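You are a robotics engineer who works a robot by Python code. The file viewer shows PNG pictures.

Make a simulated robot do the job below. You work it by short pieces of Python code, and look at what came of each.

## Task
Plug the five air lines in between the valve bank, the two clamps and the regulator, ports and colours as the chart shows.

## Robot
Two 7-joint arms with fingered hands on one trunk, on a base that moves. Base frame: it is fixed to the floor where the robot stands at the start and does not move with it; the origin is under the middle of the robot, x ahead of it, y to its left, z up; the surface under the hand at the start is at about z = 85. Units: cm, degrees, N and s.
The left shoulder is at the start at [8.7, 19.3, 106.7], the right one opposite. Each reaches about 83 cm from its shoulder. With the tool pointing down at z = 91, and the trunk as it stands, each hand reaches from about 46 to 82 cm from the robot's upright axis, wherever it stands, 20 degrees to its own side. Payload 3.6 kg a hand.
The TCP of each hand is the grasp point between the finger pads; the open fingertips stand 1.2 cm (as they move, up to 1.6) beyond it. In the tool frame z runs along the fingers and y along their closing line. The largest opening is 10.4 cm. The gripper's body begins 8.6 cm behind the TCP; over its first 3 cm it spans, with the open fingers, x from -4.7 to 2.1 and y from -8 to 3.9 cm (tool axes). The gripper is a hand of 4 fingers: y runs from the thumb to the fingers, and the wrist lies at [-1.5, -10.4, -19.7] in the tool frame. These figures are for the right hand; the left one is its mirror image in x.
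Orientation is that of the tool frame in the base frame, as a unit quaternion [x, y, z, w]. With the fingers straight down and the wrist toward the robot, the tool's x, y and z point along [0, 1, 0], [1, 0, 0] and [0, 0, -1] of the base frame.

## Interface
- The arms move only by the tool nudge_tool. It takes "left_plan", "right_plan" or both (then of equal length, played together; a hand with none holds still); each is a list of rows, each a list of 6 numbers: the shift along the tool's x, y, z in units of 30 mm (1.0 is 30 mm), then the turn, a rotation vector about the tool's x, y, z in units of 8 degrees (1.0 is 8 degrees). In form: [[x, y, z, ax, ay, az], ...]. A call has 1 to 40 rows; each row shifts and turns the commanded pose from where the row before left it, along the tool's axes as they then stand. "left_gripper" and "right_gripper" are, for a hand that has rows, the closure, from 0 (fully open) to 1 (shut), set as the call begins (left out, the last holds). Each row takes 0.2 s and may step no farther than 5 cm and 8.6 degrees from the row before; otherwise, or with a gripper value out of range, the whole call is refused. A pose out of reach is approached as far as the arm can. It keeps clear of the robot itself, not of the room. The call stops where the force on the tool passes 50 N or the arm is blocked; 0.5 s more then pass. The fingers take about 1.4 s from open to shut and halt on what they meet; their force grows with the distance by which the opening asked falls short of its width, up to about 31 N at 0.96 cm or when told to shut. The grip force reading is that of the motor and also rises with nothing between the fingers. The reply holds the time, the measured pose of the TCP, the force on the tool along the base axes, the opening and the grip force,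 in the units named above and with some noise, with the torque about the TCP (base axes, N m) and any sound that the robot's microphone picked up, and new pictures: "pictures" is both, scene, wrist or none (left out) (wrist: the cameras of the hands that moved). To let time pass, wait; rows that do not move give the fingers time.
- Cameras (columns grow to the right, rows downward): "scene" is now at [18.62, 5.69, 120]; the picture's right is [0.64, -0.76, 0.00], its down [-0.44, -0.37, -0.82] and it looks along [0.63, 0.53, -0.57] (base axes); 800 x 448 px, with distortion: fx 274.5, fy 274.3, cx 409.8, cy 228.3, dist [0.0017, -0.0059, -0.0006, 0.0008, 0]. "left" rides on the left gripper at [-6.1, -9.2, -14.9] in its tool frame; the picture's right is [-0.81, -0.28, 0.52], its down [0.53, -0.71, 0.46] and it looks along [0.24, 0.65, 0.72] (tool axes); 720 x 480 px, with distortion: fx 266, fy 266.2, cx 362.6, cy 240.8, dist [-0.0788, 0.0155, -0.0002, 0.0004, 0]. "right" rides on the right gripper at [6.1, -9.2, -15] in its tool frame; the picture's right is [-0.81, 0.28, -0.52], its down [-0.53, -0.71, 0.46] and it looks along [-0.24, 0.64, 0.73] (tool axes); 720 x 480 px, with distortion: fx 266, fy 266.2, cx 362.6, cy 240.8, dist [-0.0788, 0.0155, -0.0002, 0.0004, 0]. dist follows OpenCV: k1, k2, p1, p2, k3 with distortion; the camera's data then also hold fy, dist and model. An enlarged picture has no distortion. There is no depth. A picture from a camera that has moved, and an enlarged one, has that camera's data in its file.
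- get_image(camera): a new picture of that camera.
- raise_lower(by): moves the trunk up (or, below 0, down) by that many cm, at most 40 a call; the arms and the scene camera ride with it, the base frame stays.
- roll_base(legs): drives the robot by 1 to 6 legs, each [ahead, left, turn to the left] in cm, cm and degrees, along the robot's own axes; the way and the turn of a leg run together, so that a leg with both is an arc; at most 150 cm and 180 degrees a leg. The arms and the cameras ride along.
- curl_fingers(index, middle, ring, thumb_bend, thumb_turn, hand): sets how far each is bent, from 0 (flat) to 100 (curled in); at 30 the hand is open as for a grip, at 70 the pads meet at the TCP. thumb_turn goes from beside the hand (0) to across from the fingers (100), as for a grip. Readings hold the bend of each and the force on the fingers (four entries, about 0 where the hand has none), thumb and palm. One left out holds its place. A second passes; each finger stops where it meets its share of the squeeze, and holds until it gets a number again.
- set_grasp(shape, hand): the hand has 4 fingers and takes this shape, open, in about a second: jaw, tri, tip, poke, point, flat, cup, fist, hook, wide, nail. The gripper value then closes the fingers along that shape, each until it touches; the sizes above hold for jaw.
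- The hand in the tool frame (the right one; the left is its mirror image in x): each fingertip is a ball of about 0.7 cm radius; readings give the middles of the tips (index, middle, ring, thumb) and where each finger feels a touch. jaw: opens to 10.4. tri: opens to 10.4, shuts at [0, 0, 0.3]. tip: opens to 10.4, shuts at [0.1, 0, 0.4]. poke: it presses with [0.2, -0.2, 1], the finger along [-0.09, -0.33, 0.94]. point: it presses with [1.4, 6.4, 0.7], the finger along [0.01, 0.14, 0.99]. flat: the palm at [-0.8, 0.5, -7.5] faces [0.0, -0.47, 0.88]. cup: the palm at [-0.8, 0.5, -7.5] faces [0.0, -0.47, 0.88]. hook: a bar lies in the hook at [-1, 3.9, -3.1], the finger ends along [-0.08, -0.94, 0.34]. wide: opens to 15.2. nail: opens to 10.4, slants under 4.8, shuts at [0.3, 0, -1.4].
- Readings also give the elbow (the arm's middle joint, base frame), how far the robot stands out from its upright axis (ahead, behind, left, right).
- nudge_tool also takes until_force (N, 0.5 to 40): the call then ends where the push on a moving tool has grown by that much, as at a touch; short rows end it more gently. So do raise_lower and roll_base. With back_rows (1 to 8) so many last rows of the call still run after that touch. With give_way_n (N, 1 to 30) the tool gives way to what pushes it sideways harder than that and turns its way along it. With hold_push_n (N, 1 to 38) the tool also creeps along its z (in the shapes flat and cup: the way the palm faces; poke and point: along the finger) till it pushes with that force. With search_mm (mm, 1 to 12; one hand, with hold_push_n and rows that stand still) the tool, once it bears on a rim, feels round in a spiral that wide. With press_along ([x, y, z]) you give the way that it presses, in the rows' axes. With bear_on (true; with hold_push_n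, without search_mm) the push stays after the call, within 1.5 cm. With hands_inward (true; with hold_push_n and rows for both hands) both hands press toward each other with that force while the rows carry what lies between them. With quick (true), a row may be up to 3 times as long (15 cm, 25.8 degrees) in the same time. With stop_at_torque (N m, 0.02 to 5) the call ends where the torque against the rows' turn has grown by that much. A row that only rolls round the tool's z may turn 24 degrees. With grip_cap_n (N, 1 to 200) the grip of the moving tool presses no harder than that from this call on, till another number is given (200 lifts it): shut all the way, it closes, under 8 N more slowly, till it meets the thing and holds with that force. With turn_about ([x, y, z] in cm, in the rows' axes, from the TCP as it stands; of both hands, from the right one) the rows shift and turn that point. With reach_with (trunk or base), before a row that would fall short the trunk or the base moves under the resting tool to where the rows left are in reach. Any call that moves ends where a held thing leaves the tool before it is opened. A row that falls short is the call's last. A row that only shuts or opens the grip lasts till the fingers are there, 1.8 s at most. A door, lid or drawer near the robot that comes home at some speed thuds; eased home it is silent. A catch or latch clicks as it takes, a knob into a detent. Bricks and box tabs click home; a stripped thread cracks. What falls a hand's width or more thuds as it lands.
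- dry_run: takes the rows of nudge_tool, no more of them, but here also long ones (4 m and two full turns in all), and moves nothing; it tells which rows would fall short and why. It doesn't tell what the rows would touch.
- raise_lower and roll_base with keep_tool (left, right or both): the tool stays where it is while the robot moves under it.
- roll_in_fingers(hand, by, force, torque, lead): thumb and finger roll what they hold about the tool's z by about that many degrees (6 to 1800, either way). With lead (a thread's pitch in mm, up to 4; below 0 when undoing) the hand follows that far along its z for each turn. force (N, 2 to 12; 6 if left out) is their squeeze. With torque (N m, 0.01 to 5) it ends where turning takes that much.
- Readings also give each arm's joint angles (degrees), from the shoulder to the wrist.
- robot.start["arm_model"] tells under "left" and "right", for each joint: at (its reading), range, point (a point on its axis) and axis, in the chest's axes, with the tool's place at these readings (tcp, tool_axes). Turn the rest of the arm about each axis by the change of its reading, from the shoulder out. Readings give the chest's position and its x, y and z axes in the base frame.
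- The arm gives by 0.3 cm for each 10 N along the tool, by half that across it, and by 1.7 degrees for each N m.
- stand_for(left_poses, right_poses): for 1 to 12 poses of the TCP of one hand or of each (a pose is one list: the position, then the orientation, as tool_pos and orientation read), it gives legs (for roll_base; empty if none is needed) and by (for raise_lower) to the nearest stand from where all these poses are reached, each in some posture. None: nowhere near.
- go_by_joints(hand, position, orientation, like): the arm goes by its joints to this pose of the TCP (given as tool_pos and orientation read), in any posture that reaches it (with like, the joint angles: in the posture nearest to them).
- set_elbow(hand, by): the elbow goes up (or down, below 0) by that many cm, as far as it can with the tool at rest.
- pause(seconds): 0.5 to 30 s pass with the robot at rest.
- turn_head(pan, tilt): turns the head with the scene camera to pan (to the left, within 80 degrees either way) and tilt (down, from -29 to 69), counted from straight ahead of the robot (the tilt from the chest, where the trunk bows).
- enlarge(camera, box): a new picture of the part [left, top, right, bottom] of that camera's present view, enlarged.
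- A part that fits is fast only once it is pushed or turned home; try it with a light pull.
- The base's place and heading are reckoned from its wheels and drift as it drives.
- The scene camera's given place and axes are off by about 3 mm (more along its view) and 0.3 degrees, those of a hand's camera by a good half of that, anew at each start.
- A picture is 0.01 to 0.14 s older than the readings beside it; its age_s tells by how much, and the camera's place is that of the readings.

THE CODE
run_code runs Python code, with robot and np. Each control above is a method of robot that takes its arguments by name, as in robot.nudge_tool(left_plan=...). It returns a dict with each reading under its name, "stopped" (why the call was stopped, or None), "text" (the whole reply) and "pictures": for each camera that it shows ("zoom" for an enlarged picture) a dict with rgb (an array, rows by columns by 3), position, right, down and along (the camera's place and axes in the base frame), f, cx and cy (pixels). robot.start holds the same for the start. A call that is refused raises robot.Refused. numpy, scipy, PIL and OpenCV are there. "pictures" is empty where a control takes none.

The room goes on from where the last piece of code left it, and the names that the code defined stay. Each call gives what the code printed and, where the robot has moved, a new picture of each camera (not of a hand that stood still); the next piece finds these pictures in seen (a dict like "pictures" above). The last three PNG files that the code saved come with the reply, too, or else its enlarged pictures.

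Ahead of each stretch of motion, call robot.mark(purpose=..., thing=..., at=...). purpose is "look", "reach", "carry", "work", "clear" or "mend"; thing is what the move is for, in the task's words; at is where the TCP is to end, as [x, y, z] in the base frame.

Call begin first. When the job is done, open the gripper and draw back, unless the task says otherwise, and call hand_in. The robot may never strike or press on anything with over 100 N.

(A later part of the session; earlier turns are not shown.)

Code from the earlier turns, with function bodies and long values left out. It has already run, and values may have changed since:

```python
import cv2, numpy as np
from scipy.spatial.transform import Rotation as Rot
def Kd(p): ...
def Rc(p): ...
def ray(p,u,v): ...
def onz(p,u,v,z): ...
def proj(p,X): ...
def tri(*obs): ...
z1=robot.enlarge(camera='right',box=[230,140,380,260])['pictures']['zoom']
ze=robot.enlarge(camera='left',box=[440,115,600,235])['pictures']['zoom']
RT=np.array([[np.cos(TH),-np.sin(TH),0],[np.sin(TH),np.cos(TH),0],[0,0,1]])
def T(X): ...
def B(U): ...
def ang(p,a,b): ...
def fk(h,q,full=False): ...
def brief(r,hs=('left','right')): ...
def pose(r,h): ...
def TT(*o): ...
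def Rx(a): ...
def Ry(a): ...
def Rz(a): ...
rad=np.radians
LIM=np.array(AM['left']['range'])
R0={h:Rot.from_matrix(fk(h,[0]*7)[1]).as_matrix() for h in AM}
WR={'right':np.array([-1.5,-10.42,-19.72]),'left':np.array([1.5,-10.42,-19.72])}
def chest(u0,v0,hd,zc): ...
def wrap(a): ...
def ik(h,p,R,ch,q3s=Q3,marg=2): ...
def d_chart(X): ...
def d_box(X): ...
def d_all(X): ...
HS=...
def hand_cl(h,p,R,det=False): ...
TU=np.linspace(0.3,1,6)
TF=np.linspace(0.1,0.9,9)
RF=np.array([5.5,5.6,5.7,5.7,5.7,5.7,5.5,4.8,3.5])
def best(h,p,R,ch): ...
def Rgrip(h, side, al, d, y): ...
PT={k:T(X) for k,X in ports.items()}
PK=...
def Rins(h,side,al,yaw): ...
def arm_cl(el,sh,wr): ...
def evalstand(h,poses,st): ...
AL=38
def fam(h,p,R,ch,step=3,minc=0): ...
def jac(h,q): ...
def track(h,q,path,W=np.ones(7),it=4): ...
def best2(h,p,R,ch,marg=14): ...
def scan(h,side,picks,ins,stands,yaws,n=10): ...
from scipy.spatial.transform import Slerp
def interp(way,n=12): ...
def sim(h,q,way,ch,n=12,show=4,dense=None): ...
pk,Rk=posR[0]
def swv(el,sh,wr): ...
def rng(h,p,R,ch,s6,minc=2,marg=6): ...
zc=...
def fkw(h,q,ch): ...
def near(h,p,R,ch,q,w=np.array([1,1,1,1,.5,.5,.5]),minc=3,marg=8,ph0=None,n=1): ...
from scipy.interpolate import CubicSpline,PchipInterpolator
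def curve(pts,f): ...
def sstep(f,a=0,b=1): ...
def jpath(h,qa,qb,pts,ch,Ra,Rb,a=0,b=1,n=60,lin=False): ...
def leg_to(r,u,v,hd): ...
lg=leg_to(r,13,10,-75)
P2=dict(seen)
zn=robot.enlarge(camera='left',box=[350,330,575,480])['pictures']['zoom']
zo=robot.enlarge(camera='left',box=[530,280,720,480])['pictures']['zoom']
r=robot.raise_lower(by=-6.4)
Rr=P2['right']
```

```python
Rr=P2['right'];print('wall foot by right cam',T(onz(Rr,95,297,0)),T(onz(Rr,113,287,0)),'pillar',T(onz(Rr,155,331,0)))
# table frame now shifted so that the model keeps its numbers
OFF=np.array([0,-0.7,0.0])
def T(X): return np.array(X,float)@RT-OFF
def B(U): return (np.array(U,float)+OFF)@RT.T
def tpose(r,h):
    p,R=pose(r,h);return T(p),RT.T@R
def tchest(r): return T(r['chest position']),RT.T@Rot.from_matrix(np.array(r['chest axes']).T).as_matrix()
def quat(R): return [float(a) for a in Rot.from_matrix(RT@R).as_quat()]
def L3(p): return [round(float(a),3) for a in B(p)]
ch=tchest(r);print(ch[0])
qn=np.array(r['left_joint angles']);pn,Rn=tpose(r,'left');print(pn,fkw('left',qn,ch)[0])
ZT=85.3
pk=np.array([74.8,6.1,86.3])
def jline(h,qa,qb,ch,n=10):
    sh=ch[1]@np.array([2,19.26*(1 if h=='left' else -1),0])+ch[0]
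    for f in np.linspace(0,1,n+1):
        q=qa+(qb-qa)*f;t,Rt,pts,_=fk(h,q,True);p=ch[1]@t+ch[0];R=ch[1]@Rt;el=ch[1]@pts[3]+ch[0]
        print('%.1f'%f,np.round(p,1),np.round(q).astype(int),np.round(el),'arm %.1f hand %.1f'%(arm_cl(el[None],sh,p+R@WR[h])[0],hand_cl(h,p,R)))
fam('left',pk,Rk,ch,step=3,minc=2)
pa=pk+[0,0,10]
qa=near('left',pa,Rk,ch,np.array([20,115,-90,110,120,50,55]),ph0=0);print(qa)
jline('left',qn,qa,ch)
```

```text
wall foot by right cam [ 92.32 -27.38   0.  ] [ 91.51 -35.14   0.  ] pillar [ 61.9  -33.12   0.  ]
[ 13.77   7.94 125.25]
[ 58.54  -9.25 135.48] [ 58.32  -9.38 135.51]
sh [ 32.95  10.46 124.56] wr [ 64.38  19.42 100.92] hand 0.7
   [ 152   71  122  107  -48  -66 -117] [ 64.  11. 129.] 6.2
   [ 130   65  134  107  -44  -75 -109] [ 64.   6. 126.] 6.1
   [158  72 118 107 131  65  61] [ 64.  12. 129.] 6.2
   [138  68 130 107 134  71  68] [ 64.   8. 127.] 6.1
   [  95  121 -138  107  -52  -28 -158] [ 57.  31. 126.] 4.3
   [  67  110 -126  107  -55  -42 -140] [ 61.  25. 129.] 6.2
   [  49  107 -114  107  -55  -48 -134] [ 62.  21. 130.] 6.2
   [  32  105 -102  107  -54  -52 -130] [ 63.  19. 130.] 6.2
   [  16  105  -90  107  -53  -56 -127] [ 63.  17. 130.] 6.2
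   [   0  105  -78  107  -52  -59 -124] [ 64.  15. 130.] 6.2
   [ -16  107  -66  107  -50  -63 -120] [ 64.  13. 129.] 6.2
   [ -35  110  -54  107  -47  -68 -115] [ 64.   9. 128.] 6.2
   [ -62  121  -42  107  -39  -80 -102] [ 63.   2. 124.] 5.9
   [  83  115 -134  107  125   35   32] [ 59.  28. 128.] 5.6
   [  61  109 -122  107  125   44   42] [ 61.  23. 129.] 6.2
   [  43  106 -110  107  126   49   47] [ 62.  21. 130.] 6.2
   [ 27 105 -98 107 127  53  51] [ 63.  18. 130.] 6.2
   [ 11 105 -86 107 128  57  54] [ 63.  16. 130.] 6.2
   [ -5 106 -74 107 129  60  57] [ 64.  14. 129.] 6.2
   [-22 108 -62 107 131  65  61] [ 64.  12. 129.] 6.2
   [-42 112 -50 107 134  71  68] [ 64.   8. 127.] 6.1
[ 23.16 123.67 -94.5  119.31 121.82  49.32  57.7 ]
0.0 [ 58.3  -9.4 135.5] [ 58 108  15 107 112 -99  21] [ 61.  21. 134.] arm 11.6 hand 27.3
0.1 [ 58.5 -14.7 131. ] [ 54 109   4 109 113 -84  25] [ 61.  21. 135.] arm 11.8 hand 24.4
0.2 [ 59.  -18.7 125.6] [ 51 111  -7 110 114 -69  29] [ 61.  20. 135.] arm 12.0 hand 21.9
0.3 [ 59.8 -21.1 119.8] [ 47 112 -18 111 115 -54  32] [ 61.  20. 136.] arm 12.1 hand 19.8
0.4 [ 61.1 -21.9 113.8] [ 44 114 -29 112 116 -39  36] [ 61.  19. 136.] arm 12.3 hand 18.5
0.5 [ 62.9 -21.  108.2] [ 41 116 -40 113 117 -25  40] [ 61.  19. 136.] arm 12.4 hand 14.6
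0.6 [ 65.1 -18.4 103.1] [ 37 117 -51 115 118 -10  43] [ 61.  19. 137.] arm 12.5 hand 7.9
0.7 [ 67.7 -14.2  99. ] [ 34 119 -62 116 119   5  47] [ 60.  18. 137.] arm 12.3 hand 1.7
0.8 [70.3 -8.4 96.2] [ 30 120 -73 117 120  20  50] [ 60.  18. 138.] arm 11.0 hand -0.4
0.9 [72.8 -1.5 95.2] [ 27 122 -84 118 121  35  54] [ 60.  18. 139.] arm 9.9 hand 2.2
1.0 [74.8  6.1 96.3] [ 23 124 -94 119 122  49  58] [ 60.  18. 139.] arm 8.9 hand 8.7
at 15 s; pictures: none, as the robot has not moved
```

```python
from scipy.optimize import least_squares
def fkv(h,Q,ch):
    s=1 if h=='left' else -1;q=rad(np.atleast_2d(Q));c,C=ch
    Ru=C@Ry(-q[:,0])@Rx(s*q[:,1])@Rz(s*q[:,2]);sh=C@np.array([2,19.26*s,0])+c
    el=sh+Ru@np.array([2.92,0,-31.2]);Rf=Ru@Ry(-q[:,3]);wr=el+Rf@np.array([-2.92,0,-28.8])
    R=Rf@Rz(s*q[:,4])@Ry(-q[:,5])@Rz(s*q[:,6])@R0[h]
    return wr-R@WR[h],R,el,wr,sh
def clv(h,p,R,el,wr,sh):
    A=sh+(el-sh)[:,None]*TU[None,:,None];F=el[:,None]+(wr-el)[:,None]*TF[None,:,None]
    a=np.minimum((d_all(A)-np.array([6,6,6,6.3,6.6,7])).min(1),(d_all(F)-RF).min(1))
    H=HS.copy()
    if h=='left': H[:,0]*=-1
    X=p[:,None]+np.einsum('nij,kj->nki',R,H[:,:3])
    return a,(d_all(X)-H[:,3]).min(1)
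def optpath(h,qa,qb,pts,ch,N=14,wp=6,ca=7,chd=2.5,ends=None):
    f=np.linspace(0,1,N+1);P=curve(pts,f);Q0=qa+(qb-qa)*f[:,None]
    def res(x):
        Q=np.vstack([qa,x.reshape(-1,7),qb]);p,R,el,wr,sh=fkv(h,Q,ch);a,hd=clv(h,p,R,el,wr,sh)
        return np.r_[np.diff(Q,axis=0).ravel(),1.5*np.diff(Q,2,axis=0).ravel(),wp*(p-P)[1:-1].ravel(),4*np.maximum(0,ca-a)[1:-1],10*np.maximum(0,chd-hd)[1:-1],
                     2*np.maximum(0,np.maximum(Q-LIM[:,1]+8,LIM[:,0]+8-Q)).ravel()]
    s=least_squares(res,Q0[1:-1].ravel(),max_nfev=25)
    Q=np.vstack([qa,s.x.reshape(-1,7),qb]);return CubicSpline(f,Q)
def dense(h,cs,ch,A,Bp,n=56):
    f=np.linspace(0,1,n+1);p,R,*_=fkv(h,cs(f),ch);g=f[:,None]
    p=p+(A[0]-p[0])*(1-g)+(Bp[0]-p[-1])*g
    Ea=Rot.from_matrix(A[1]@R[0].T).as_rotvec();Eb=Rot.from_matrix(Bp[1]@R[-1].T).as_rotvec()
    R=Rot.from_rotvec(Ea*(1-g)+Eb*g).as_matrix()@R
    return list(zip(p,R))
def robust(h,q,D,ch):
    for W in(np.ones(7),np.array([.6,.6,.8,.8,1,1,1])**2,np.array([1,1,1,1,.6,.6,.6])**2):
        o=track(h,q,[(p,R,ch) for p,R in D[1:]],W=W,it=3);a,hd=clv(h,*fkv(h,o[:,:7],ch))
        print('  end',np.round(o[-1,:7]).astype(int),np.round(o[-1,7:10]),'min arm %.1f hand %.1f maxerr'%(a.min(),hd.min()),np.round(o[:,10:].max(0),1))
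pa=pk+[-1,0,12]
qa=near('left',pa,Rk,ch,np.array([20,115,-90,110,120,50,55]),ph0=0)
import time;t0=time.time()
cs=optpath('left',qn,qa,[pn,np.array([66,-6,114]),pa],ch,wp=1.5);print(time.time()-t0)
Q=cs(np.linspace(0,1,15));p,R,el,wr,sh=fkv('left',Q,ch);a,hd=clv('left',p,R,el,wr,sh)
print(np.round(np.c_[p,Q,el,a,hd],0))
D=dense('left',cs,ch,(pn,Rn),(pa,Rk));robust('left',qn,D,ch)
```

```text
0.6356549263000488
[[ 58.  -9. 136.  58. 108.  15. 107. 112. -99.  21.  61.  21. 134.  12.  27.]
 [ 59. -10. 132.  57. 114.   5. 110. 112. -93.  23.  59.  22. 137.  13.  25.]
 [ 60. -10. 129.  56. 120.  -4. 112. 113. -86.  26.  58.  23. 139.  13.  23.]
 [ 61. -10. 126.  55. 126. -13. 114. 114. -79.  28.  56.  24. 141.  14.  20.]
 [ 63.  -9. 123.  54. 130. -22. 116. 115. -71.  30.  55.  24. 142.  15.  18.]
 [ 64.  -9. 120.  53. 134. -30. 118. 115. -62.  33.  54.  24. 143.  15.  17.]
 [ 65.  -8. 117.  51. 137. -38. 119. 116. -52.  35.  53.  24. 144.  16.  15.]
 [ 66.  -7. 113.  49. 139. -46. 121. 117. -41.  38.  53.  24. 145.  16.  15.]
 [ 68.  -7. 110.  46. 140. -54. 122. 117. -29.  41.  53.  23. 145.  16.  13.]
 [ 69.  -6. 108.  43. 140. -61. 123. 118. -17.  44.  53.  22. 146.  16.  10.]
 [ 70.  -4. 105.  39. 139. -69. 123. 118.  -4.  47.  53.  21. 146.  16.   8.]
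 [ 71.  -2. 103.  35. 138. -76. 124. 119.   9.  50.  54.  20. 145.  15.   7.]
 [ 72.   0. 101.  31. 136. -83. 124. 120.  22.  53.  56.  19. 145.  13.   7.]
 [ 73.   3.  99.  27. 132. -89. 124. 120.  36.  56.  57.  18. 143.  11.   9.]
 [ 74.   6.  98.  22. 128. -94. 123. 121.  50.  59.  59.  17. 141.   9.   8.]]
  end [ 102  146 -114  123   34  -18  106] [ 47.  39. 127.] min arm 3.0 hand 6.9 maxerr [0. 0.]
  end [  97  144 -114  123   20  -15  124] [ 48.  38. 129.] min arm 4.2 hand 6.9 maxerr [0. 0.]
  end [ 102  146 -114  123   33  -17  107] [ 47.  39. 127.] min arm -3.4 hand 6.9 maxerr [0. 0.]
at 15 s; pictures: none, as the robot has not moved
```

```python
for k,ys in(('4',(-130,-140,-160,-180)),('2',(-120,-140,-160,-180)),('RO',(-140,-165,-180)),('RS',(-140,-165,-180))):
    for y in ys:
        p=PT[k]+[0,0,1.5];R=Rins('left',1,AL,y)
        for s6 in(1,):
            w,q=rng('left',p,R,ch,s6)
            print(k,y,'hand %.1f'%hand_cl('left',p,R),s6,round(w),None if q is None else np.round(q).astype(int))
```

```text
4 -130 hand 2.5 1 13 [   6  100 -123  107   76  105  -79   63   18  128]
4 -140 hand 2.7 1 16 [   3  100 -120  101   69  105  -80   63   18  128]
4 -160 hand 2.2 1 81 [   0  101 -114   90   55  103  -82   63   18  128]
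4 -180 hand 1.8 1 113 [  -3  102 -105   82   40  100  -83   63   17  128]
2 -120 hand 2.6 1 0 None
2 -140 hand 2.6 1 0 None
2 -160 hand 2.0 1 0 None
2 -180 hand 1.7 1 17 [ 104  138 -135   63  -27  104  -38   50   37  125]
RO -140 hand 3.2 1 87 [ 12 121 -90 125  76  68 -71  61  15 138]
RO -165 hand 3.3 1 99 [ 22 119 -90 109  44  66 -55  61  17 137]
RO -180 hand 3.3 1 95 [ 34 116 -90 100  22  69 -43  61  20 135]
RS -140 hand 2.8 1 100 [ 27 121 -87 127  78  50 -69  60  18 138]
RS -165 hand 3.0 1 99 [ 42 118 -90 111  32  51 -39  60  21 136]
RS -180 hand 3.2 1 121 [ 51 113 -90 101  10  60 -26  61  22 133]
at 15 s; pictures: none, as the robot has not moved
```

```python
def chest(u0,v0,hd,z):
    x=np.interp(z,[107.97,116,125.25,131.45],[7.03,5.6,2.55,-1.58]);t=rad(np.interp(z,[107.97,116,125.25,131.45],[34.4,29,20.3,7.2]))
    Rb=Rz(np.array(rad(hd)))
    return np.array([u0,v0,0])+Rb@np.array([x,0,z]),Rb@Ry(np.array(t))
posR=[(np.array(PK[k][0])+[0,0,-.2],Rgrip('left',1,AL,[0,-1,0],[1,0,0])) for k in('Y1R','B1R','B2R','Y2R')]
res=[]
for hd in(-90,-77,-60,-45,-30):
    for v0 in range(10,51,5):
        for z in(131,125.25,119):
            c_=chest({30:20.5,45:18,60:15.5,77:13.4,90:12}[-hd],v0,hd,z)
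            a=[rng('left',p,R,c_,1) for p,R in posR]
            if min(x[0] for x in a)<=0: continue
            b=[max((rng('left',PT[k]+[0,0,1.5],Rins('left',1,AL,y),c_,1,marg=10)[0],y) for y in ys) for k,ys in(('4',(-130,-145,-160)),('2',(-115,-130,-145,-160)),('RO',(-140,-165)),('RS',(-140,-165)))]
            res.append((round(min([x[0] for x in a]+[x[0] for x in b])),hd,v0,z,[round(x[0]) for x in a],[(round(x),y) for x,y in b],np.round(a[0][1][:7]).astype(int)))
res.sort(key=lambda a:-a[0])
for x in res[:16]: print(x)
```

```text
(62, -60, 10, 125.25, [85, 91, 123, 62], [(83, -160), (143, -145), (79, -140), (127, -165)], array([ 43, 100, -87, 112, 140,  37,  17]))
(61, -77, 20, 125.25, [64, 70, 87, 61], [(67, -145), (157, -160), (96, -140), (71, -165)], array([ 34, 103, -87, 110, 145,  45,  30]))
(47, -60, 10, 119, [65, 64, 80, 47], [(79, -160), (73, -160), (58, -165), (48, -165)], array([ 38, 113, -78, 122, 138,  37,  24]))
(46, -90, 30, 125.25, [53, 74, 62, 53], [(154, -160), (46, -130), (94, -165), (100, -165)], array([ 26, 104, -84, 105, 152,  46,  38]))
(45, -77, 20, 119, [73, 80, 72, 60], [(48, -160), (45, -160), (77, -165), (60, -165)], array([ 34, 116, -84, 120, 141,  44,  37]))
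(44, -77, 25, 125.25, [64, 76, 78, 44], [(155, -160), (185, -145), (121, -165), (132, -140)], array([ 19, 101, -66, 110, 155,  44,  21]))
(37, -60, 15, 125.25, [69, 74, 76, 37], [(99, -145), (173, -145), (124, -165), (132, -165)], array([ 38,  95, -75, 113, 154,  38,   3]))
(32, -60, 15, 119, [33, 40, 68, 32], [(96, -160), (148, -160), (60, -165), (35, -165)], array([ 25, 111, -60, 123, 151,  40,  15]))
(31, -90, 30, 119, [61, 87, 71, 69], [(31, -160), (43, -130), (88, -165), (60, -165)], array([ 23, 117, -81, 114, 147,  46,  48]))
(30, -77, 15, 131, [51, 57, 37, 30], [(31, -160), (159, -130), (83, -165), (66, -140)], array([152,  86, 135,  98, 139,  48,  39]))
(28, -90, 25, 125.25, [85, 69, 73, 63], [(28, -160), (34, -145), (101, -140), (115, -165)], array([ 22, 105, -90, 107, 143,  51,  49]))
(24, -77, 25, 119, [45, 76, 79, 24], [(155, -160), (42, -160), (69, -165), (43, -165)], array([ 15, 116, -63, 120, 151,  46,  36]))
(22, -90, 35, 119, [52, 46, 76, 22], [(61, -160), (48, -130), (67, -165), (48, -165)], array([  1, 120, -60, 112, 155,  47,  53]))
(22, -60, 10, 131, [28, 29, 29, 22], [(92, -160), (159, -130), (131, -165), (60, -165)], array([ 18,  87, -72,  99, 142,  35,  13]))
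(20, -45, 10, 125.25, [53, 58, 50, 20], [(84, -160), (165, -145), (128, -165), (44, -165)], array([-46, 108,   6, 113, 151,  40,   9]))
(18, -77, 20, 131, [25, 38, 22, 18], [(52, -160), (177, -145), (65, -165), (128, -165)], array([157,  90, 141,  98, 148,  43,  25]))
at 15 s; pictures: none, as the robot has not moved
```

```python
def slerp_path(A,Bp,pts,a=0,b=1,n=48):
    f=np.linspace(0,1,n+1);P=curve(pts,f);sl=Slerp([0,1],Rot.from_matrix([A,Bp]))
    return [(p,sl(sstep(fi,a,b)).as_matrix()) for p,fi in zip(P,f)]
for st in((13.4,20,-77,125.25),(15.5,11,-60,125.25)):
    c_=chest(*st);print('======',st)
    for kp,ki,yw in(('Y1R','4',-150),('B1R','2',-150),('B2R','RO',-165),('Y2R','RS',-160)):
        p_=np.array(PK[kp][0])+[0,0,-.2];pi_=PT[ki]+[0,0,1.5];Ri=Rins('left',1,AL,yw)
        qk=near('left',p_,Rk,c_,np.array([34,103,-87,110,145,45,30]),ph0=0)
        top=max(pi_[2]+4,99)
        D=slerp_path(Rk,Ri,[p_,p_+[0,0,6],np.r_[(p_*0.55+pi_*0.45)[:2],top],np.r_[pi_[:2],top]],0.1,1)+interp([(np.r_[pi_[:2],top],Ri),(pi_,Ri)],4)
        print(kp,ki,None if qk is None else np.round(qk));robust('left',qk,D,c_)
c_=chest(13.4,20,-77,125.25)
for dz in(14,18,22):
    pa=pk+[0,0,dz];qa=near('left',pa,Rk,c_,np.array([30,125,-90,120,140,45,35]),marg=5);print(dz);jline('left',qn,qa,c_,5)
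```

```text
====== (13.4, 20, -77, 125.25)
Y1R 4 [ 34. 103. -87. 110. 145.  45.  30.]
  end [  25  115 -115  110   56   78  -71] [ 61.  29. 135.] min arm 6.8 hand 0.9 maxerr [0. 0.]
  end [  31  116 -118  110   54   76  -69] [ 61.  30. 135.] min arm 6.8 hand 0.9 maxerr [0. 0.]
  end [  31  116 -118  110   54   76  -69] [ 61.  30. 135.] min arm 6.8 hand 0.9 maxerr [0. 0.]
B1R 2 [ 29. 103. -86. 101. 136.  40.  42.]
  end [  27  106 -133   98   57   95  -76] [ 62.  30. 131.] min arm 6.9 hand 1.6 maxerr [0. 0.]
  end [  28  106 -134   98   56   94  -76] [ 62.  30. 131.] min arm 6.9 hand 1.6 maxerr [0. 0.]
  end [  58  120 -144   98   40   81  -64] [ 58.  36. 134.] min arm 6.9 hand 1.6 maxerr [0. 0.]
B2R RO [ 30. 101. -82.  92. 132.  33.  46.]
  end [ 23 117 -73 111  44  52 -44] [ 62.  26. 136.] min arm 7.2 hand 2.1 maxerr [0. 0.]
  end [ 29 116 -76 111  40  50 -42] [ 61.  28. 136.] min arm 7.2 hand 2.1 maxerr [0. 0.]
  end [  7 120 -65 111  53  58 -51] [ 62.  22. 137.] min arm 7.2 hand 2.1 maxerr [0. 0.]
Y2R RS [-46. 118. -22.  84. 144.  37.  66.]
  end [-37 142 -48 113  88  84 -61] [ 58.   5. 136.] min arm 8.7 hand 2.1 maxerr [0. 0.]
  end [-35 140 -47 113  87  81 -60] [ 59.   6. 136.] min arm 8.7 hand 2.1 maxerr [0. 0.]
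  end [-37 143 -48 113  89  85 -61] [ 58.   4. 135.] min arm 8.7 hand 2.1 maxerr [0. 0.]
====== (15.5, 11, -60, 125.25)
Y1R 4 [ 36.  99. -80. 113. 143.  38.  15.]
  end [  35  118 -107  108   36   67  -59] [ 57.  35. 136.] min arm 6.3 hand 0.9 maxerr [0. 0.]
  end [  35  118 -107  108   36   67  -59] [ 58.  35. 136.] min arm 6.3 hand 0.9 maxerr [0. 0.]
  end [  51  121 -114  108   26   63  -50] [ 55.  38. 136.] min arm 5.5 hand 0.9 maxerr [0. 0.]
B1R 2 [ 36.  99. -80. 104. 134.  30.  26.]
  end [  45  115 -124   94   32   80  -60] [ 57.  37. 134.] min arm 6.7 hand 1.6 maxerr [0. 0.]
  end [  37  113 -121   94   36   83  -64] [ 58.  35. 134.] min arm 6.7 hand 1.6 maxerr [0. 0.]
  end [  74  127 -130   94   10   73  -41] [ 50.  43. 133.] min arm 6.2 hand 1.6 maxerr [0. 0.]
B2R RO [ 38.  96. -76.  95. 133.  23.  27.]
  end [ 38 110 -69 114  13  43 -23] [ 60.  33. 133.] min arm 6.9 hand 2.1 maxerr [0. 0.]
  end [ 39 110 -70 114  12  43 -22] [ 60.  33. 132.] min arm 6.9 hand 2.1 maxerr [0. 0.]
  end [ 33 111 -66 114  16  44 -26] [ 60.  32. 133.] min arm 6.9 hand 2.1 maxerr [0. 0.]
Y2R RS [-50. 130. -15.  89. 141.  40.  63.]
  end [-30 142 -36 117  76  69 -63] [ 62.  10. 138.] min arm 8.7 hand 2.1 maxerr [0. 0.]
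  end [-30 141 -36 117  75  68 -63] [ 62.  10. 138.] min arm 8.7 hand 2.1 maxerr [0. 0.]
  end [-30 142 -36 117  76  69 -63] [ 62.  10. 138.] min arm 8.7 hand 2.1 maxerr [0. 0.]
14
0.0 [ 58.5   0.1 135.5] [ 58 108  15 107 112 -99  21] [ 61.  31. 134.] arm 11.5 hand 27.0
0.2 [ 56.4  -7.6 127.9] [ 53 112  -4 111 119 -72  23] [ 61.  30. 136.] arm 12.1 hand 19.5
0.4 [ 56.2 -11.7 119.7] [ 48 116 -23 115 127 -46  25] [ 60.  30. 137.] arm 12.5 hand 12.8
0.6 [ 59.6 -11.9 111.7] [ 44 120 -42 118 135 -19  27] [ 60.  30. 138.] arm 13.0 hand 10.0
0.8 [ 66.7  -6.5 104.4] [ 39 124 -61 122 142   7  29] [ 59.  30. 140.] arm 13.0 hand 7.0
1.0 [ 74.8   6.1 100.3] [ 34 128 -80 126 150  34  31] [ 58.  29. 141.] arm 10.2 hand 9.4
18
0.0 [ 58.5   0.1 135.5] [ 58 108  15 107 112 -99  21] [ 61.  31. 134.] arm 11.5 hand 27.0
0.2 [ 56.6  -7.1 128. ] [ 53 113  -3 111 119 -73  25] [ 60.  30. 136.] arm 12.4 hand 19.6
0.4 [ 56.6 -10.7 119.9] [ 47 119 -22 116 126 -47  28] [ 59.  30. 139.] arm 13.1 hand 12.9
0.6 [ 59.9 -10.5 112.4] [ 42 125 -40 120 133 -22  32] [ 58.  30. 141.] arm 13.8 hand 9.9
0.8 [ 66.7  -5.3 106.5] [ 36 131 -58 124 140   4  35] [ 57.  29. 143.] arm 14.5 hand 9.2
1.0 [ 74.8   6.1 104.3] [ 31 136 -76 128 147  30  39] [ 55.  28. 145.] arm 12.4 hand 10.7
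22
0.0 [ 58.5   0.1 135.5] [ 58 108  15 107 112 -99  21] [ 61.  31. 134.] arm 11.5 hand 27.0
0.2 [ 64.6  -3.8 131.2] [ 62 114  -5 112  97 -84  43] [ 60.  32. 136.] arm 12.2 hand 22.4
0.4 [ 71.1  -4.5 126.5] [ 65 119 -25 116  83 -70  64] [ 58.  34. 136.] arm 12.7 hand 16.1
0.6 [ 75.8  -2.4 121.1] [ 69 125 -44 120  69 -55  85] [ 57.  37. 137.] arm 13.0 hand 11.8
0.8 [ 77.4   1.4 115. ] [ 73 131 -64 125  54 -40 106] [ 55.  39. 137.] arm 13.3 hand 10.5
1.0 [ 74.8   6.1 108.3] [ 77 137 -84 129  40 -26 127] [ 52.  42. 136.] arm 12.6 hand 12.5
at 15 s; pictures: none, as the robot has not moved
```

```python
lg=leg_to(r,13.4,20,-77.1);print(lg)
pa=pk+[0,0,14]
robot.mark(purpose='reach',thing='yellow air line, right end',at=L3(pa))
r=robot.roll_base(legs=[lg]);brief(r,('left',))
PIC={}
PIC['top1']=robot.enlarge(camera='left',box=[350,290,620,470])['pictures']['zoom']
ch=tchest(r);print(ch[0])
```

```text
[-9.291634554716683, 2.1276451838176453, 0.0]
t 16.9 stopped None chest [11.42, 18.5, 125.13] base [10.15, 21.3, -68.7]
left pos [58.06, 7.77, 135.33] F [1.0, 0.2, -0.5] open 10.39 ff 0.0 [0.1, 0.1, 0.0, 0.0, 0.0, 0.0] bend [30.0, 93.0, 95.0, 30.0, 97.0]
   tips [[-0.09, 5.77, 0.2], [0.9, -0.2, -4.69], [2.56, -0.73, -5.57], [-0.1, -6.01, 0.23]] q [57.8, 107.7, 14.9, 107.4, 111.7, -98.5, 21.4] elb [56.26, 38.1, 134.67]
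[ 13.97  17.36 125.13]
at 17 s; pictures: scene, right, left, 037_zoom.png
```

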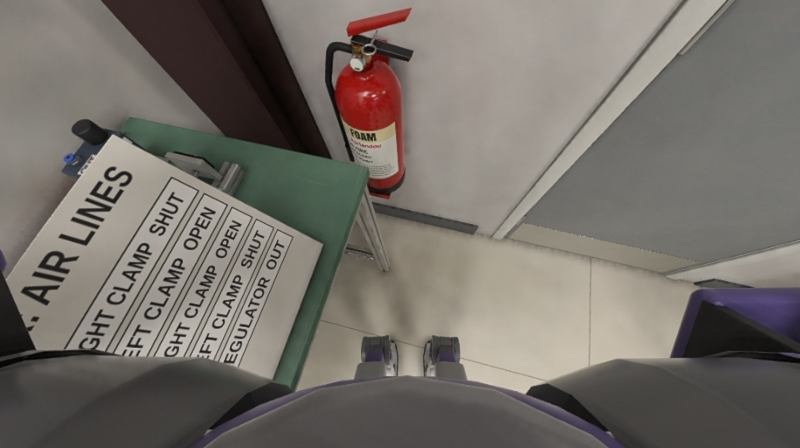

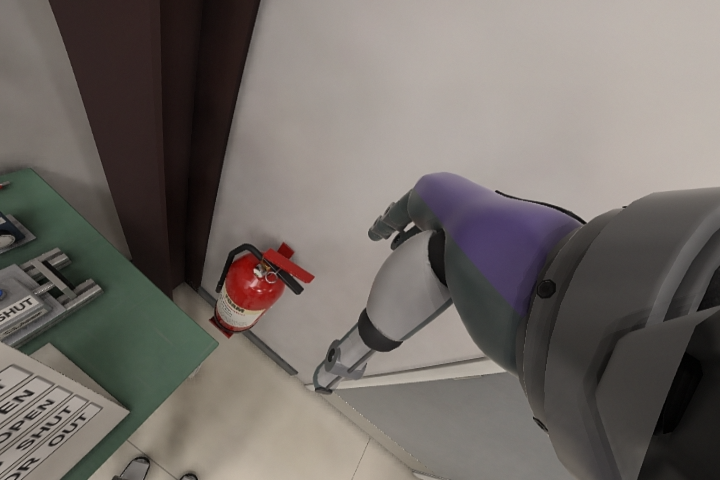

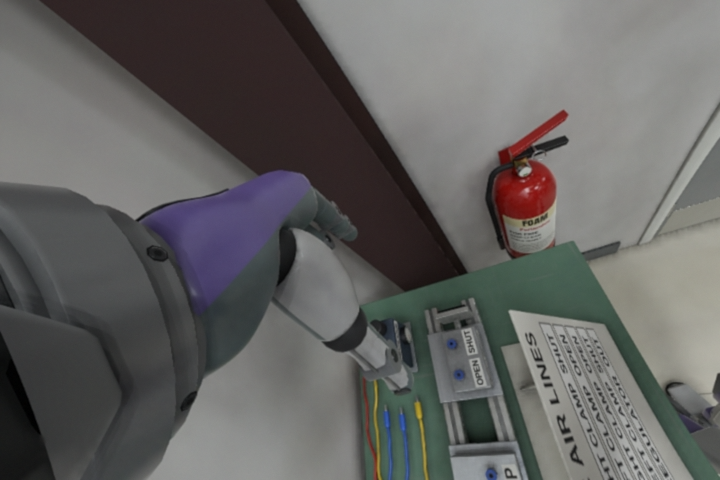

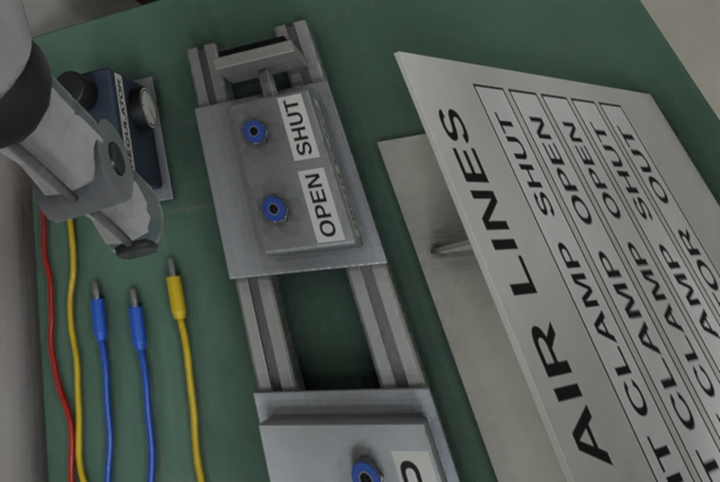

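```python
z=PIC['top1']
print(T(onz(z,275,209,94)),T(onz(z,255,132,94)),T(onz(z,366,474,92.5)),T(onz(z,395,52,111.5)),T(onz(z,170,258,85.8)))
qn=np.array(r['left_joint angles'])
qa=near('left',pa,Rk,ch,np.array([30,125,-90,120,140,45,35]),marg=5);jline('left',qn,qa,ch,5)
r=robot.go_by_joints(hand='left',position=L3(pa),orientation=quat(Rk),like=[float(a) for a in qa]);brief(r,('left',));print(tpose(r,'left'))
```

```text
[62.42  1.65 94.  ] [62.38 -4.07 94.  ] [61.48 17.08 92.5 ] [ 50.23  -2.98 111.5 ] [74.74  3.4  85.8 ]
0.0 [ 58.5  -0.  135.3] [ 58 108  15 107 112 -98  21] [ 61.  30. 134.] arm 11.4 hand 26.8
0.2 [ 56.5  -7.7 127.7] [ 53 112  -4 111 119 -72  23] [ 61.  30. 136.] arm 12.0 hand 19.4
0.4 [ 56.4 -11.7 119.5] [ 48 116 -23 115 127 -46  26] [ 60.  30. 137.] arm 12.5 hand 12.7
0.6 [ 59.8 -11.9 111.5] [ 43 120 -42 118 134 -19  28] [ 60.  30. 138.] arm 12.9 hand 10.0
0.8 [ 66.8  -6.5 104.3] [ 39 125 -61 122 142   7  30] [ 59.  29. 140.] arm 12.9 hand 6.9
1.0 [ 74.8   6.1 100.3] [ 34 129 -80 126 149  34  32] [ 58.  29. 141.] arm 10.2 hand 9.4
t 20.2 stopped None chest [11.37, 18.62, 125.11] base [10.14, 21.32, -68.7]
left pos [73.23, 16.2, 100.25] F [-0.3, -0.7, -0.1] open 10.39 ff 0.0 [0.0, 0.0, 0.1, 0.0, 0.0, 0.0] bend [30.0, 93.0, 95.0, 30.0, 97.0]
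   tips [[-0.09, 5.77, 0.2], [0.9, -0.2, -4.69], [2.56, -0.73, -5.57], [-0.1, -6.01, 0.23]] q [32.8, 128.9, -79.0, 125.6, 148.6, 33.7, 33.1] elb [53.13, 36.43, 141.6]
(array([ 74.8 ,   6.16, 100.25]), array([[ 0.  ,  1.  , -0.  ],
       [ 0.79, -0.  , -0.62],
       [-0.62, -0.  , -0.79]]))
at 20 s; pictures: scene, left
```

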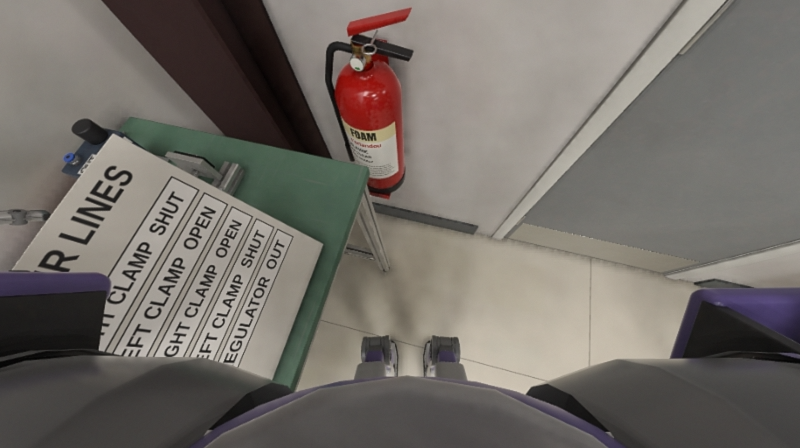

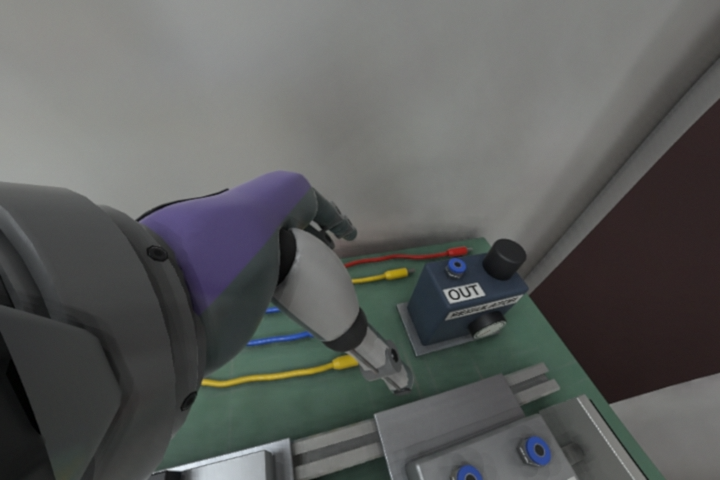

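```python
def zoom(cam,box,name=None):
    p=robot.enlarge(camera=cam,box=[int(round(b)) for b in box])['pictures']['zoom']
    if name: PIC[name]=p
    return p
zoom('left',[300,230,540,390],'a1');zoom('left',[420,400,600,480],'a2')
```

```text
at 20 s; pictures: 041_zoom.png, 042_zoom.png
```

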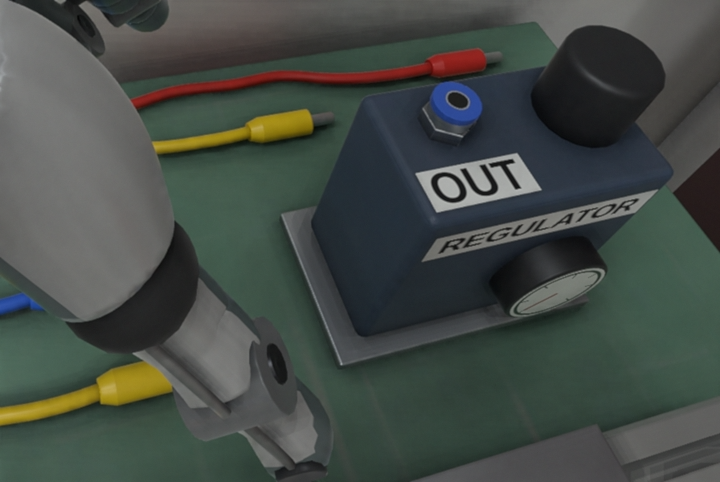

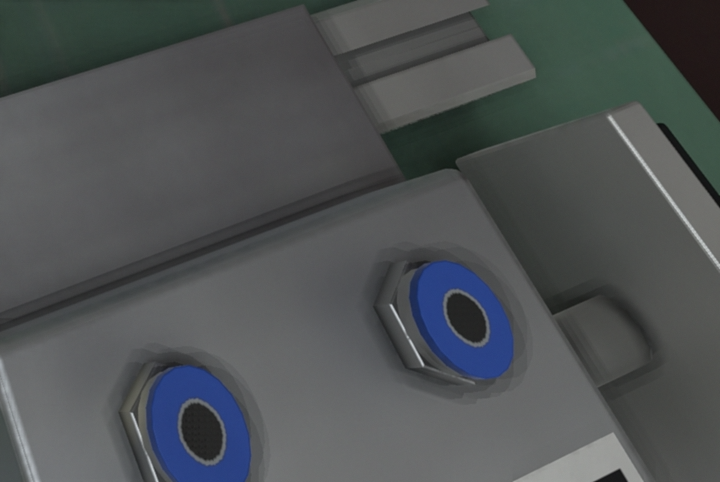

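```python
a1,a2,t1=PIC['a1'],PIC['a2'],PIC['top1']
print(T(a1['position']),T(t1['position']))
print('RO',TT((a2,202,431),(t1,275,209)),'RS',TT((a2,466,317),(t1,255,132)))
print('Y1 end',TT((a1,99,391),(t1,181,319)))
for zz in(85.6,86.0): print(zz,T(onz(a1,99,391,zz)),T(onz(a1,160,379,zz)),'Y2',T(onz(a1,333,118,zz)),T(onz(a1,248,132,zz)),'red',T(onz(a1,500,57,zz)),T(onz(a1,428,68,zz)))
for zz in(96,96.5,97): print('REG',T(onz(a1,458,99,zz)))
def rows_from(h,r,D,vmax=2.6,wmax=8.0):
    # resample a dense pose list (table frame) into rows with soft start and end
    P=np.array([d[0] for d in D]);Rs=Rot.from_matrix(np.array([d[1] for d in D]))
    ds=np.linalg.norm(np.diff(P,axis=0),axis=1)/vmax;da=np.degrees((Rs[:-1].inv()*Rs[1:]).magnitude())/wmax
    s=np.r_[0,np.cumsum(np.maximum(np.maximum(ds,da),1e-6))];S_=s[-1]
    n=int(np.ceil(S_))+(2 if S_>2 else 0);n=max(n,1)
    w=np.ones(n)
    if S_>2: w[0]=w[-1]=0.4;w[1]=min(w[1],0.8);w[-2]=min(w[-2],0.8)
    while S_*w.max()/w.sum()>1.02: w=np.r_[w[:len(w)//2],1,w[len(w)//2:]]
    ss=np.minimum(np.cumsum(w)/w.sum()*S_,S_);sl=Slerp(s,Rs)
    p,R=D[0];rows=[]
    for x in ss:
        p2=np.array([np.interp(x,s,P[:,i]) for i in range(3)]);R2=sl(x).as_matrix()
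        rows.append([float(a) for a in np.r_[R.T@(p2-p)/3,np.degrees(Rot.from_matrix(R.T@R2).as_rotvec())/8]]);p,R=p2,R2
    return rows
def go(h,D,grip=None,vmax=2.6,wmax=8.0,still=0,**kw):
    global r
    rows=rows_from(h,r,D,vmax,wmax)+[[0.]*6]*still
    a={h+'_plan':rows}
    if grip is not None: a[h+'_gripper']=grip
    r=robot.nudge_tool(**a,**kw);st(h);return r
def st(h):
    p,R=tpose(r,h)
    print('t',r['clock'],'stop',r['stopped'],'| p',np.round(p,2),'F',np.round(np.array(r[h+'_contact_force'])@RT,1),'open',r[h+'_opening'],'ff',r[h+'_finger_force'],r[h+'_finger forces'])
    t=np.array(r[h+'_fingertips']);print('   idx',t[0],'thb',t[3],'q',np.round(r[h+'_joint angles']).astype(int),'elb',np.round(T(r[h+'_elbow'])))
def line(h,p,R=None,n=8):
    A=tpose(r,h);return [A]+interp([A,(np.array(p,float),A[1] if R is None else R)],n)
```

```text
[ 65.68  10.49 115.85] [ 50.39   7.53 150.27]
RO (array([62.73,  1.46, 92.89]), [0.11, 0.11]) RS (array([62.66, -4.32, 93.29]), [0.15, 0.15])
Y1 end (array([76.36,  8.02, 81.8 ]), [0.16, 0.16])
85.6 [75.29  8.21 85.6 ] [75.14  5.87 85.6 ] Y2 [85.31 -5.95 85.6 ] [85.42 -1.36 85.6 ] red [ 87.26 -17.18  85.6 ] [ 87.37 -12.61  85.6 ]
86.0 [75.16  8.24 86.  ] [75.02  5.93 86.  ] Y2 [85.06 -5.73 86.  ] [85.16 -1.2  86.  ] red [ 86.98 -16.82  86.  ] [ 87.08 -12.3   86.  ]
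REG [78.39 -5.02 96.  ]
REG [78.07 -4.63 96.5 ]
REG [77.75 -4.24 97.  ]
at 20 s; pictures: none, as the robot has not moved
```

```python
go('left',line('left',[75.0,6.2,90.3],Rk),grip=0.68,vmax=2.0)
zoom('left',[290,220,470,370],'a3')
```

```text
t 22.0 stop None | p [74.99  6.11 90.38] F [ 0.   0.3 -0.7] open 2.99 ff 0.1 [0.0, 0.0, 0.1, 0.0, 0.0, 0.0]
   idx [0.05 2.19 0.35] thb [ 0.02 -2.37  0.34] q [ 30 110 -82 116 146  43  31] elb [ 62.  28. 133.]
at 22 s; pictures: scene, left, 044_zoom.png
```

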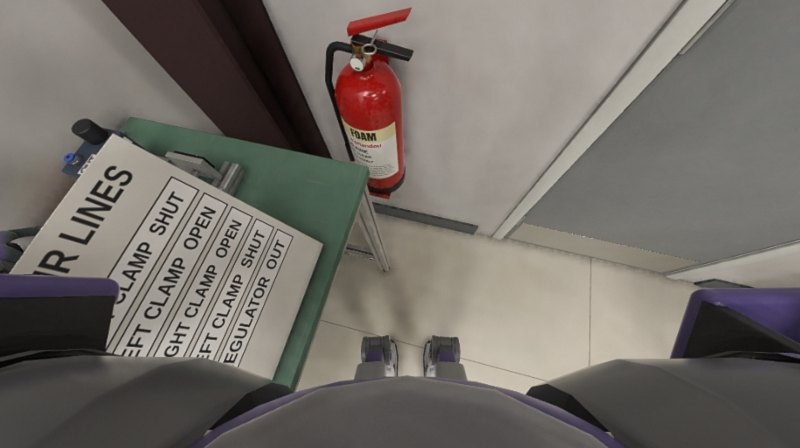

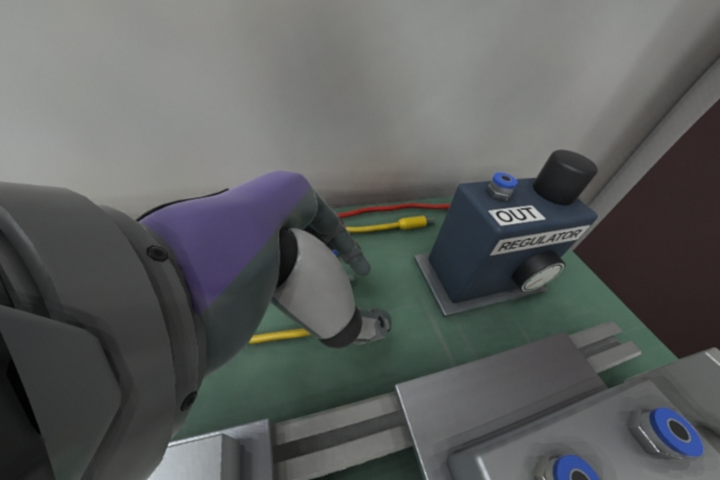

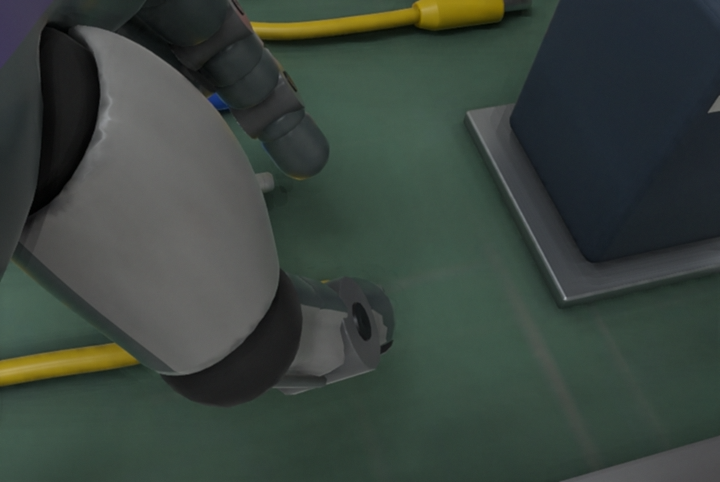

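```python
a3=PIC['a3'];a4=zoom('left',[385,150,545,260],'a4');a5=zoom('left',[520,380,720,480],'a5')
print('plate FL',TT((a1,340,364),(a3,561,304)),'RL',TT((a1,281,215),(a3,467,112)))
print('Y2 end',TT((a1,248,132),(a3,417,15)),'tip',TT((a1,333,118),(a3,531,3)))
```

```text
plate FL (array([74.  , -1.38, 85.23]), [0.03, 0.03]) RL (array([80.44, -1.12, 86.12]), [0.03, 0.03])
Y2 end (array([85.08, -1.21, 86.08]), [0.04, 0.04]) tip (array([85.05, -5.81, 85.94]), [0.06, 0.06])
at 22 s; pictures: 046_zoom.png, 047_zoom.png
```

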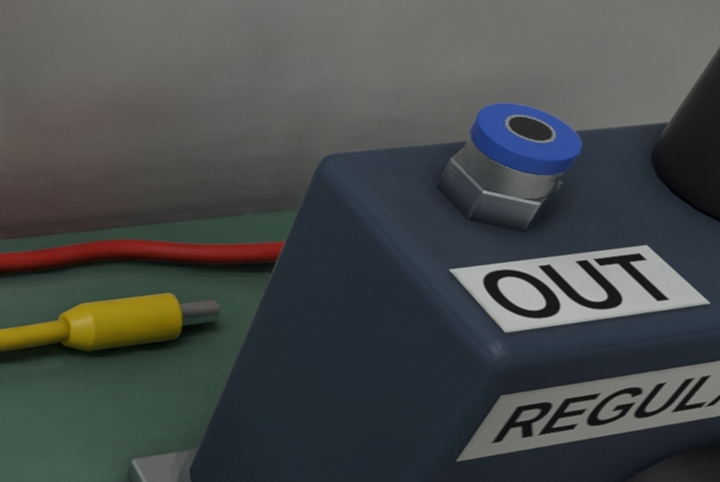

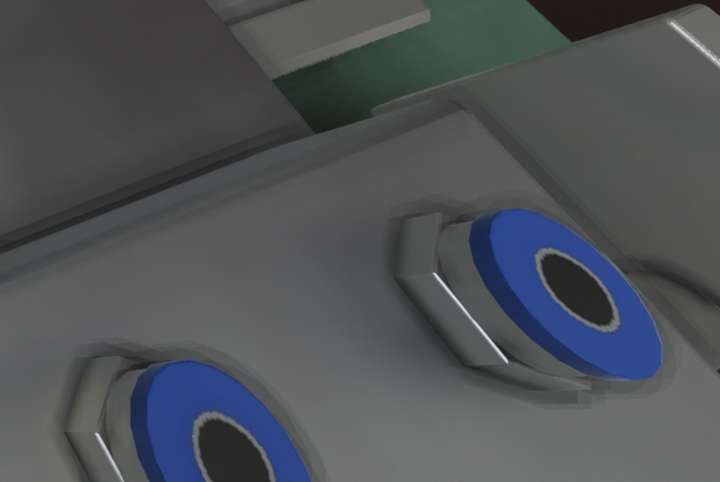

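```python
print('REG',TT((a1,458,99),(a4,531,128)),'RS',TT((a2,466,317),(a5,578,290)),'RO',TT((a2,202,431),(a5,234,456)))
ZT=85.35
def rel(h,steps):
    p,R=tpose(r,h);return [[float(a) for a in R.T@np.array(s,float)/3]+[0.,0.,0.] for s in steps]
def nud(h,steps,grip=None,**kw):
    global r
    a={h+'_plan':rel(h,steps)}
    if grip is not None: a[h+'_gripper']=grip
    r=robot.nudge_tool(**a,**kw);st(h);return r
def down_to(h,tg,zslow,zend,f=2.5,back=None):
    p,R=tpose(r,h);d=np.array([tg[0],tg[1],zslow])-p;n=int(np.ceil(np.linalg.norm(d)/0.5))
    m=int(np.ceil((zslow-zend)/0.12))
    stp=[d/n]*n+[[0,0,-0.12]]*m
    if back: return nud(h,stp+[[0,0,back]],until_force=f,back_rows=1)
    return nud(h,stp,until_force=f)
robot.mark(purpose='reach',thing='yellow air line, right end',at=L3([75.14,6.64,86.35]))
down_to('left',[75.14,6.64],86.9,85.7)
print(r['text'][-400:])
zoom('left',[310,240,430,340],'a6')
```

```text
REG (array([77.97, -4.57, 96.61]), [0.04, 0.04]) RS (array([62.89, -3.75, 94.31]), [0.01, 0.01]) RO (array([63.02,  1.99, 94.48]), [0.03, 0.03])
t 25.6 stop stopped in row 16 (left hand): the force on the tool changed by as much as was asked; the commanded pose now lies on the row's line, as far along as the tool got | p [75.09  6.69 86.21] F [-1.1  0.4 -0.7] open 3.16 ff 0.0 [0.0, 0.0, 0.0, 0.1, 0.2, 0.0]
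   idx [0.03 2.39 0.36] thb [ 0.02 -2.37  0.34] q [ 29 104 -83 110 143  45  33] elb [ 63.  27. 129.]
robot x, y, heading: [10.14, 21.32, -68.7]
stands out: [48.7, 26.0, 62.9, 29.9]
chest position: [11.37, 18.62, 125.11]
chest axes: [[0.3418, -0.8729, -0.3482], [0.9312, 0.3646, 0.0], [0.1269, -0.3243, 0.9374]]
head pan, tilt: [-0.1, 68.8]
stopped in row 16 (left hand): the force on the tool changed by as much as was asked; the commanded pose now lies on the row's line, as far along as the tool got
at 26 s; pictures: scene, left, 049_zoom.png
```

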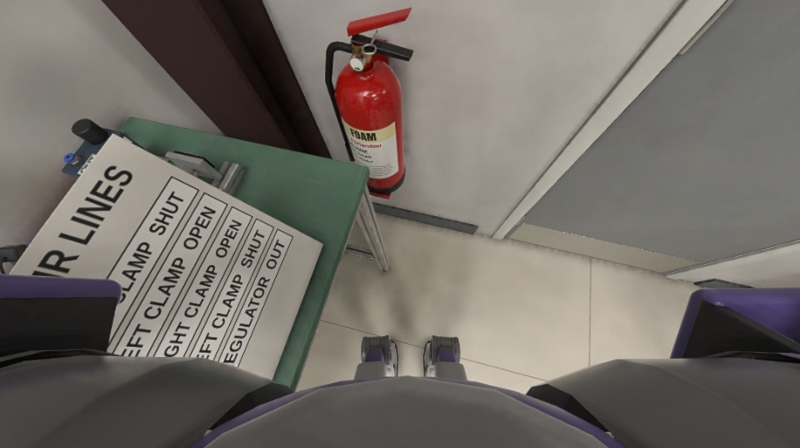

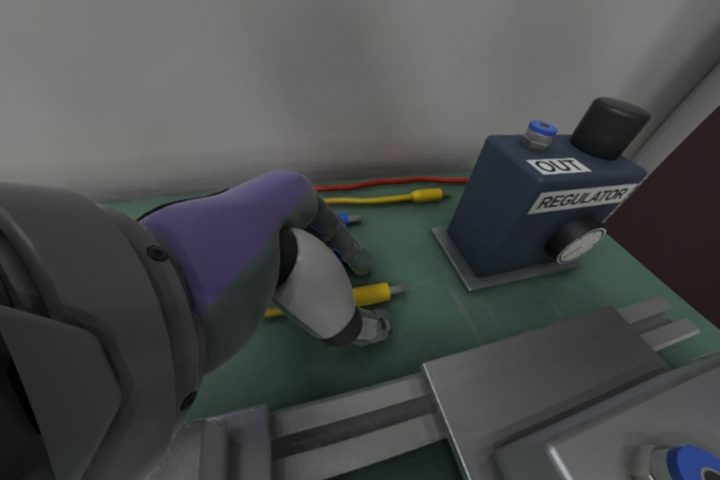

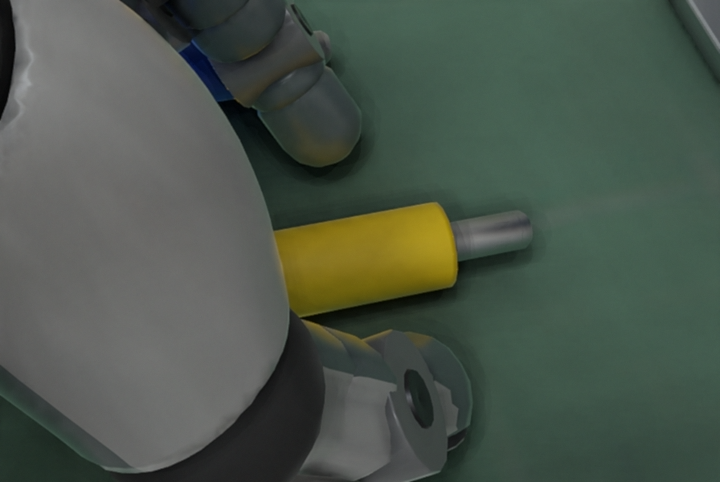

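```python
a6=PIC['a6'];p,R=tpose(r,'left')
for t in np.array(r['left_fingertips'])[[0,3]]: print(p+R@t,proj(a6,B(p+R@t)))
for n,uv in dict(tip=(532,228),front=(450,245),mid=(285,272)).items(): print(n,T(onz(a6,*uv,85.9)))
print(proj(a6,B([[75.1,6.45,85.9]])))
```

```text
[77.48  6.49 85.9 ] [[308.24 134.42]]
[72.72  6.5  85.94] [[402.44 408.95]]
tip [75.04  3.62 85.9 ]
front [75.03  4.96 85.9 ]
mid [75.14  7.5  85.9 ]
[[354.34 260.33]]
at 26 s; pictures: none, as the robot has not moved
```

```python
robot.mark(purpose='carry',thing='yellow air line, right end, to valve bank port 4',at=L3([61.4,21.1,94.6]))
nud('left',[[0,0,0]],grip=1.0)
zoom('left',[310,240,430,340],'a7');print([l for l in r['text'].split('\n') if 'touch' in l or 'left_' in l])
```

```text
t 26.3 stop None | p [75.11  6.68 86.21] F [-0.2  0.3 -0.1] open 1.57 ff 0.1 [0.2, 0.0, 0.0, 0.0, 0.0, 0.1]
   idx [-0.05  1.41  0.49] thb [ 0.   -1.67  0.31] q [ 29 104 -83 110 143  45  33] elb [ 63.  27. 129.]
['left_tool_pos: [73.46, 16.76, 86.21]', 'left_orientation: [0.619, 0.715, -0.214, 0.245]', 'left_contact_force: [-0.2, 0.3, -0.1]', 'left_mean force: [0.31, -0.04, 0.12]', 'left_torque: [-0.02, -0.01, -0.01]', 'left_opening: 1.57', 'left_finger_force: 0.1', 'left_shape: tip', 'left_bend: [64.0, 93.0, 95.0, 61.0, 100.0]', 'left_finger forces: [0.2, 0.0, 0.0, 0.0, 0.0, 0.1]', 'left_fingertips: [[-0.05, 1.41, 0.49], [0.94, -0.4, -4.67], [2.56, -0.73, -5.57], [0.0, -1.67, 0.31]]', 'left_joint angles: [28.8, 103.5, -83.4, 109.5, 143.3, 44.7, 32.6]', 'left_elbow: [58.6, 35.58, 128.64]']
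at 26 s; pictures: scene, left, 052_zoom.png
```

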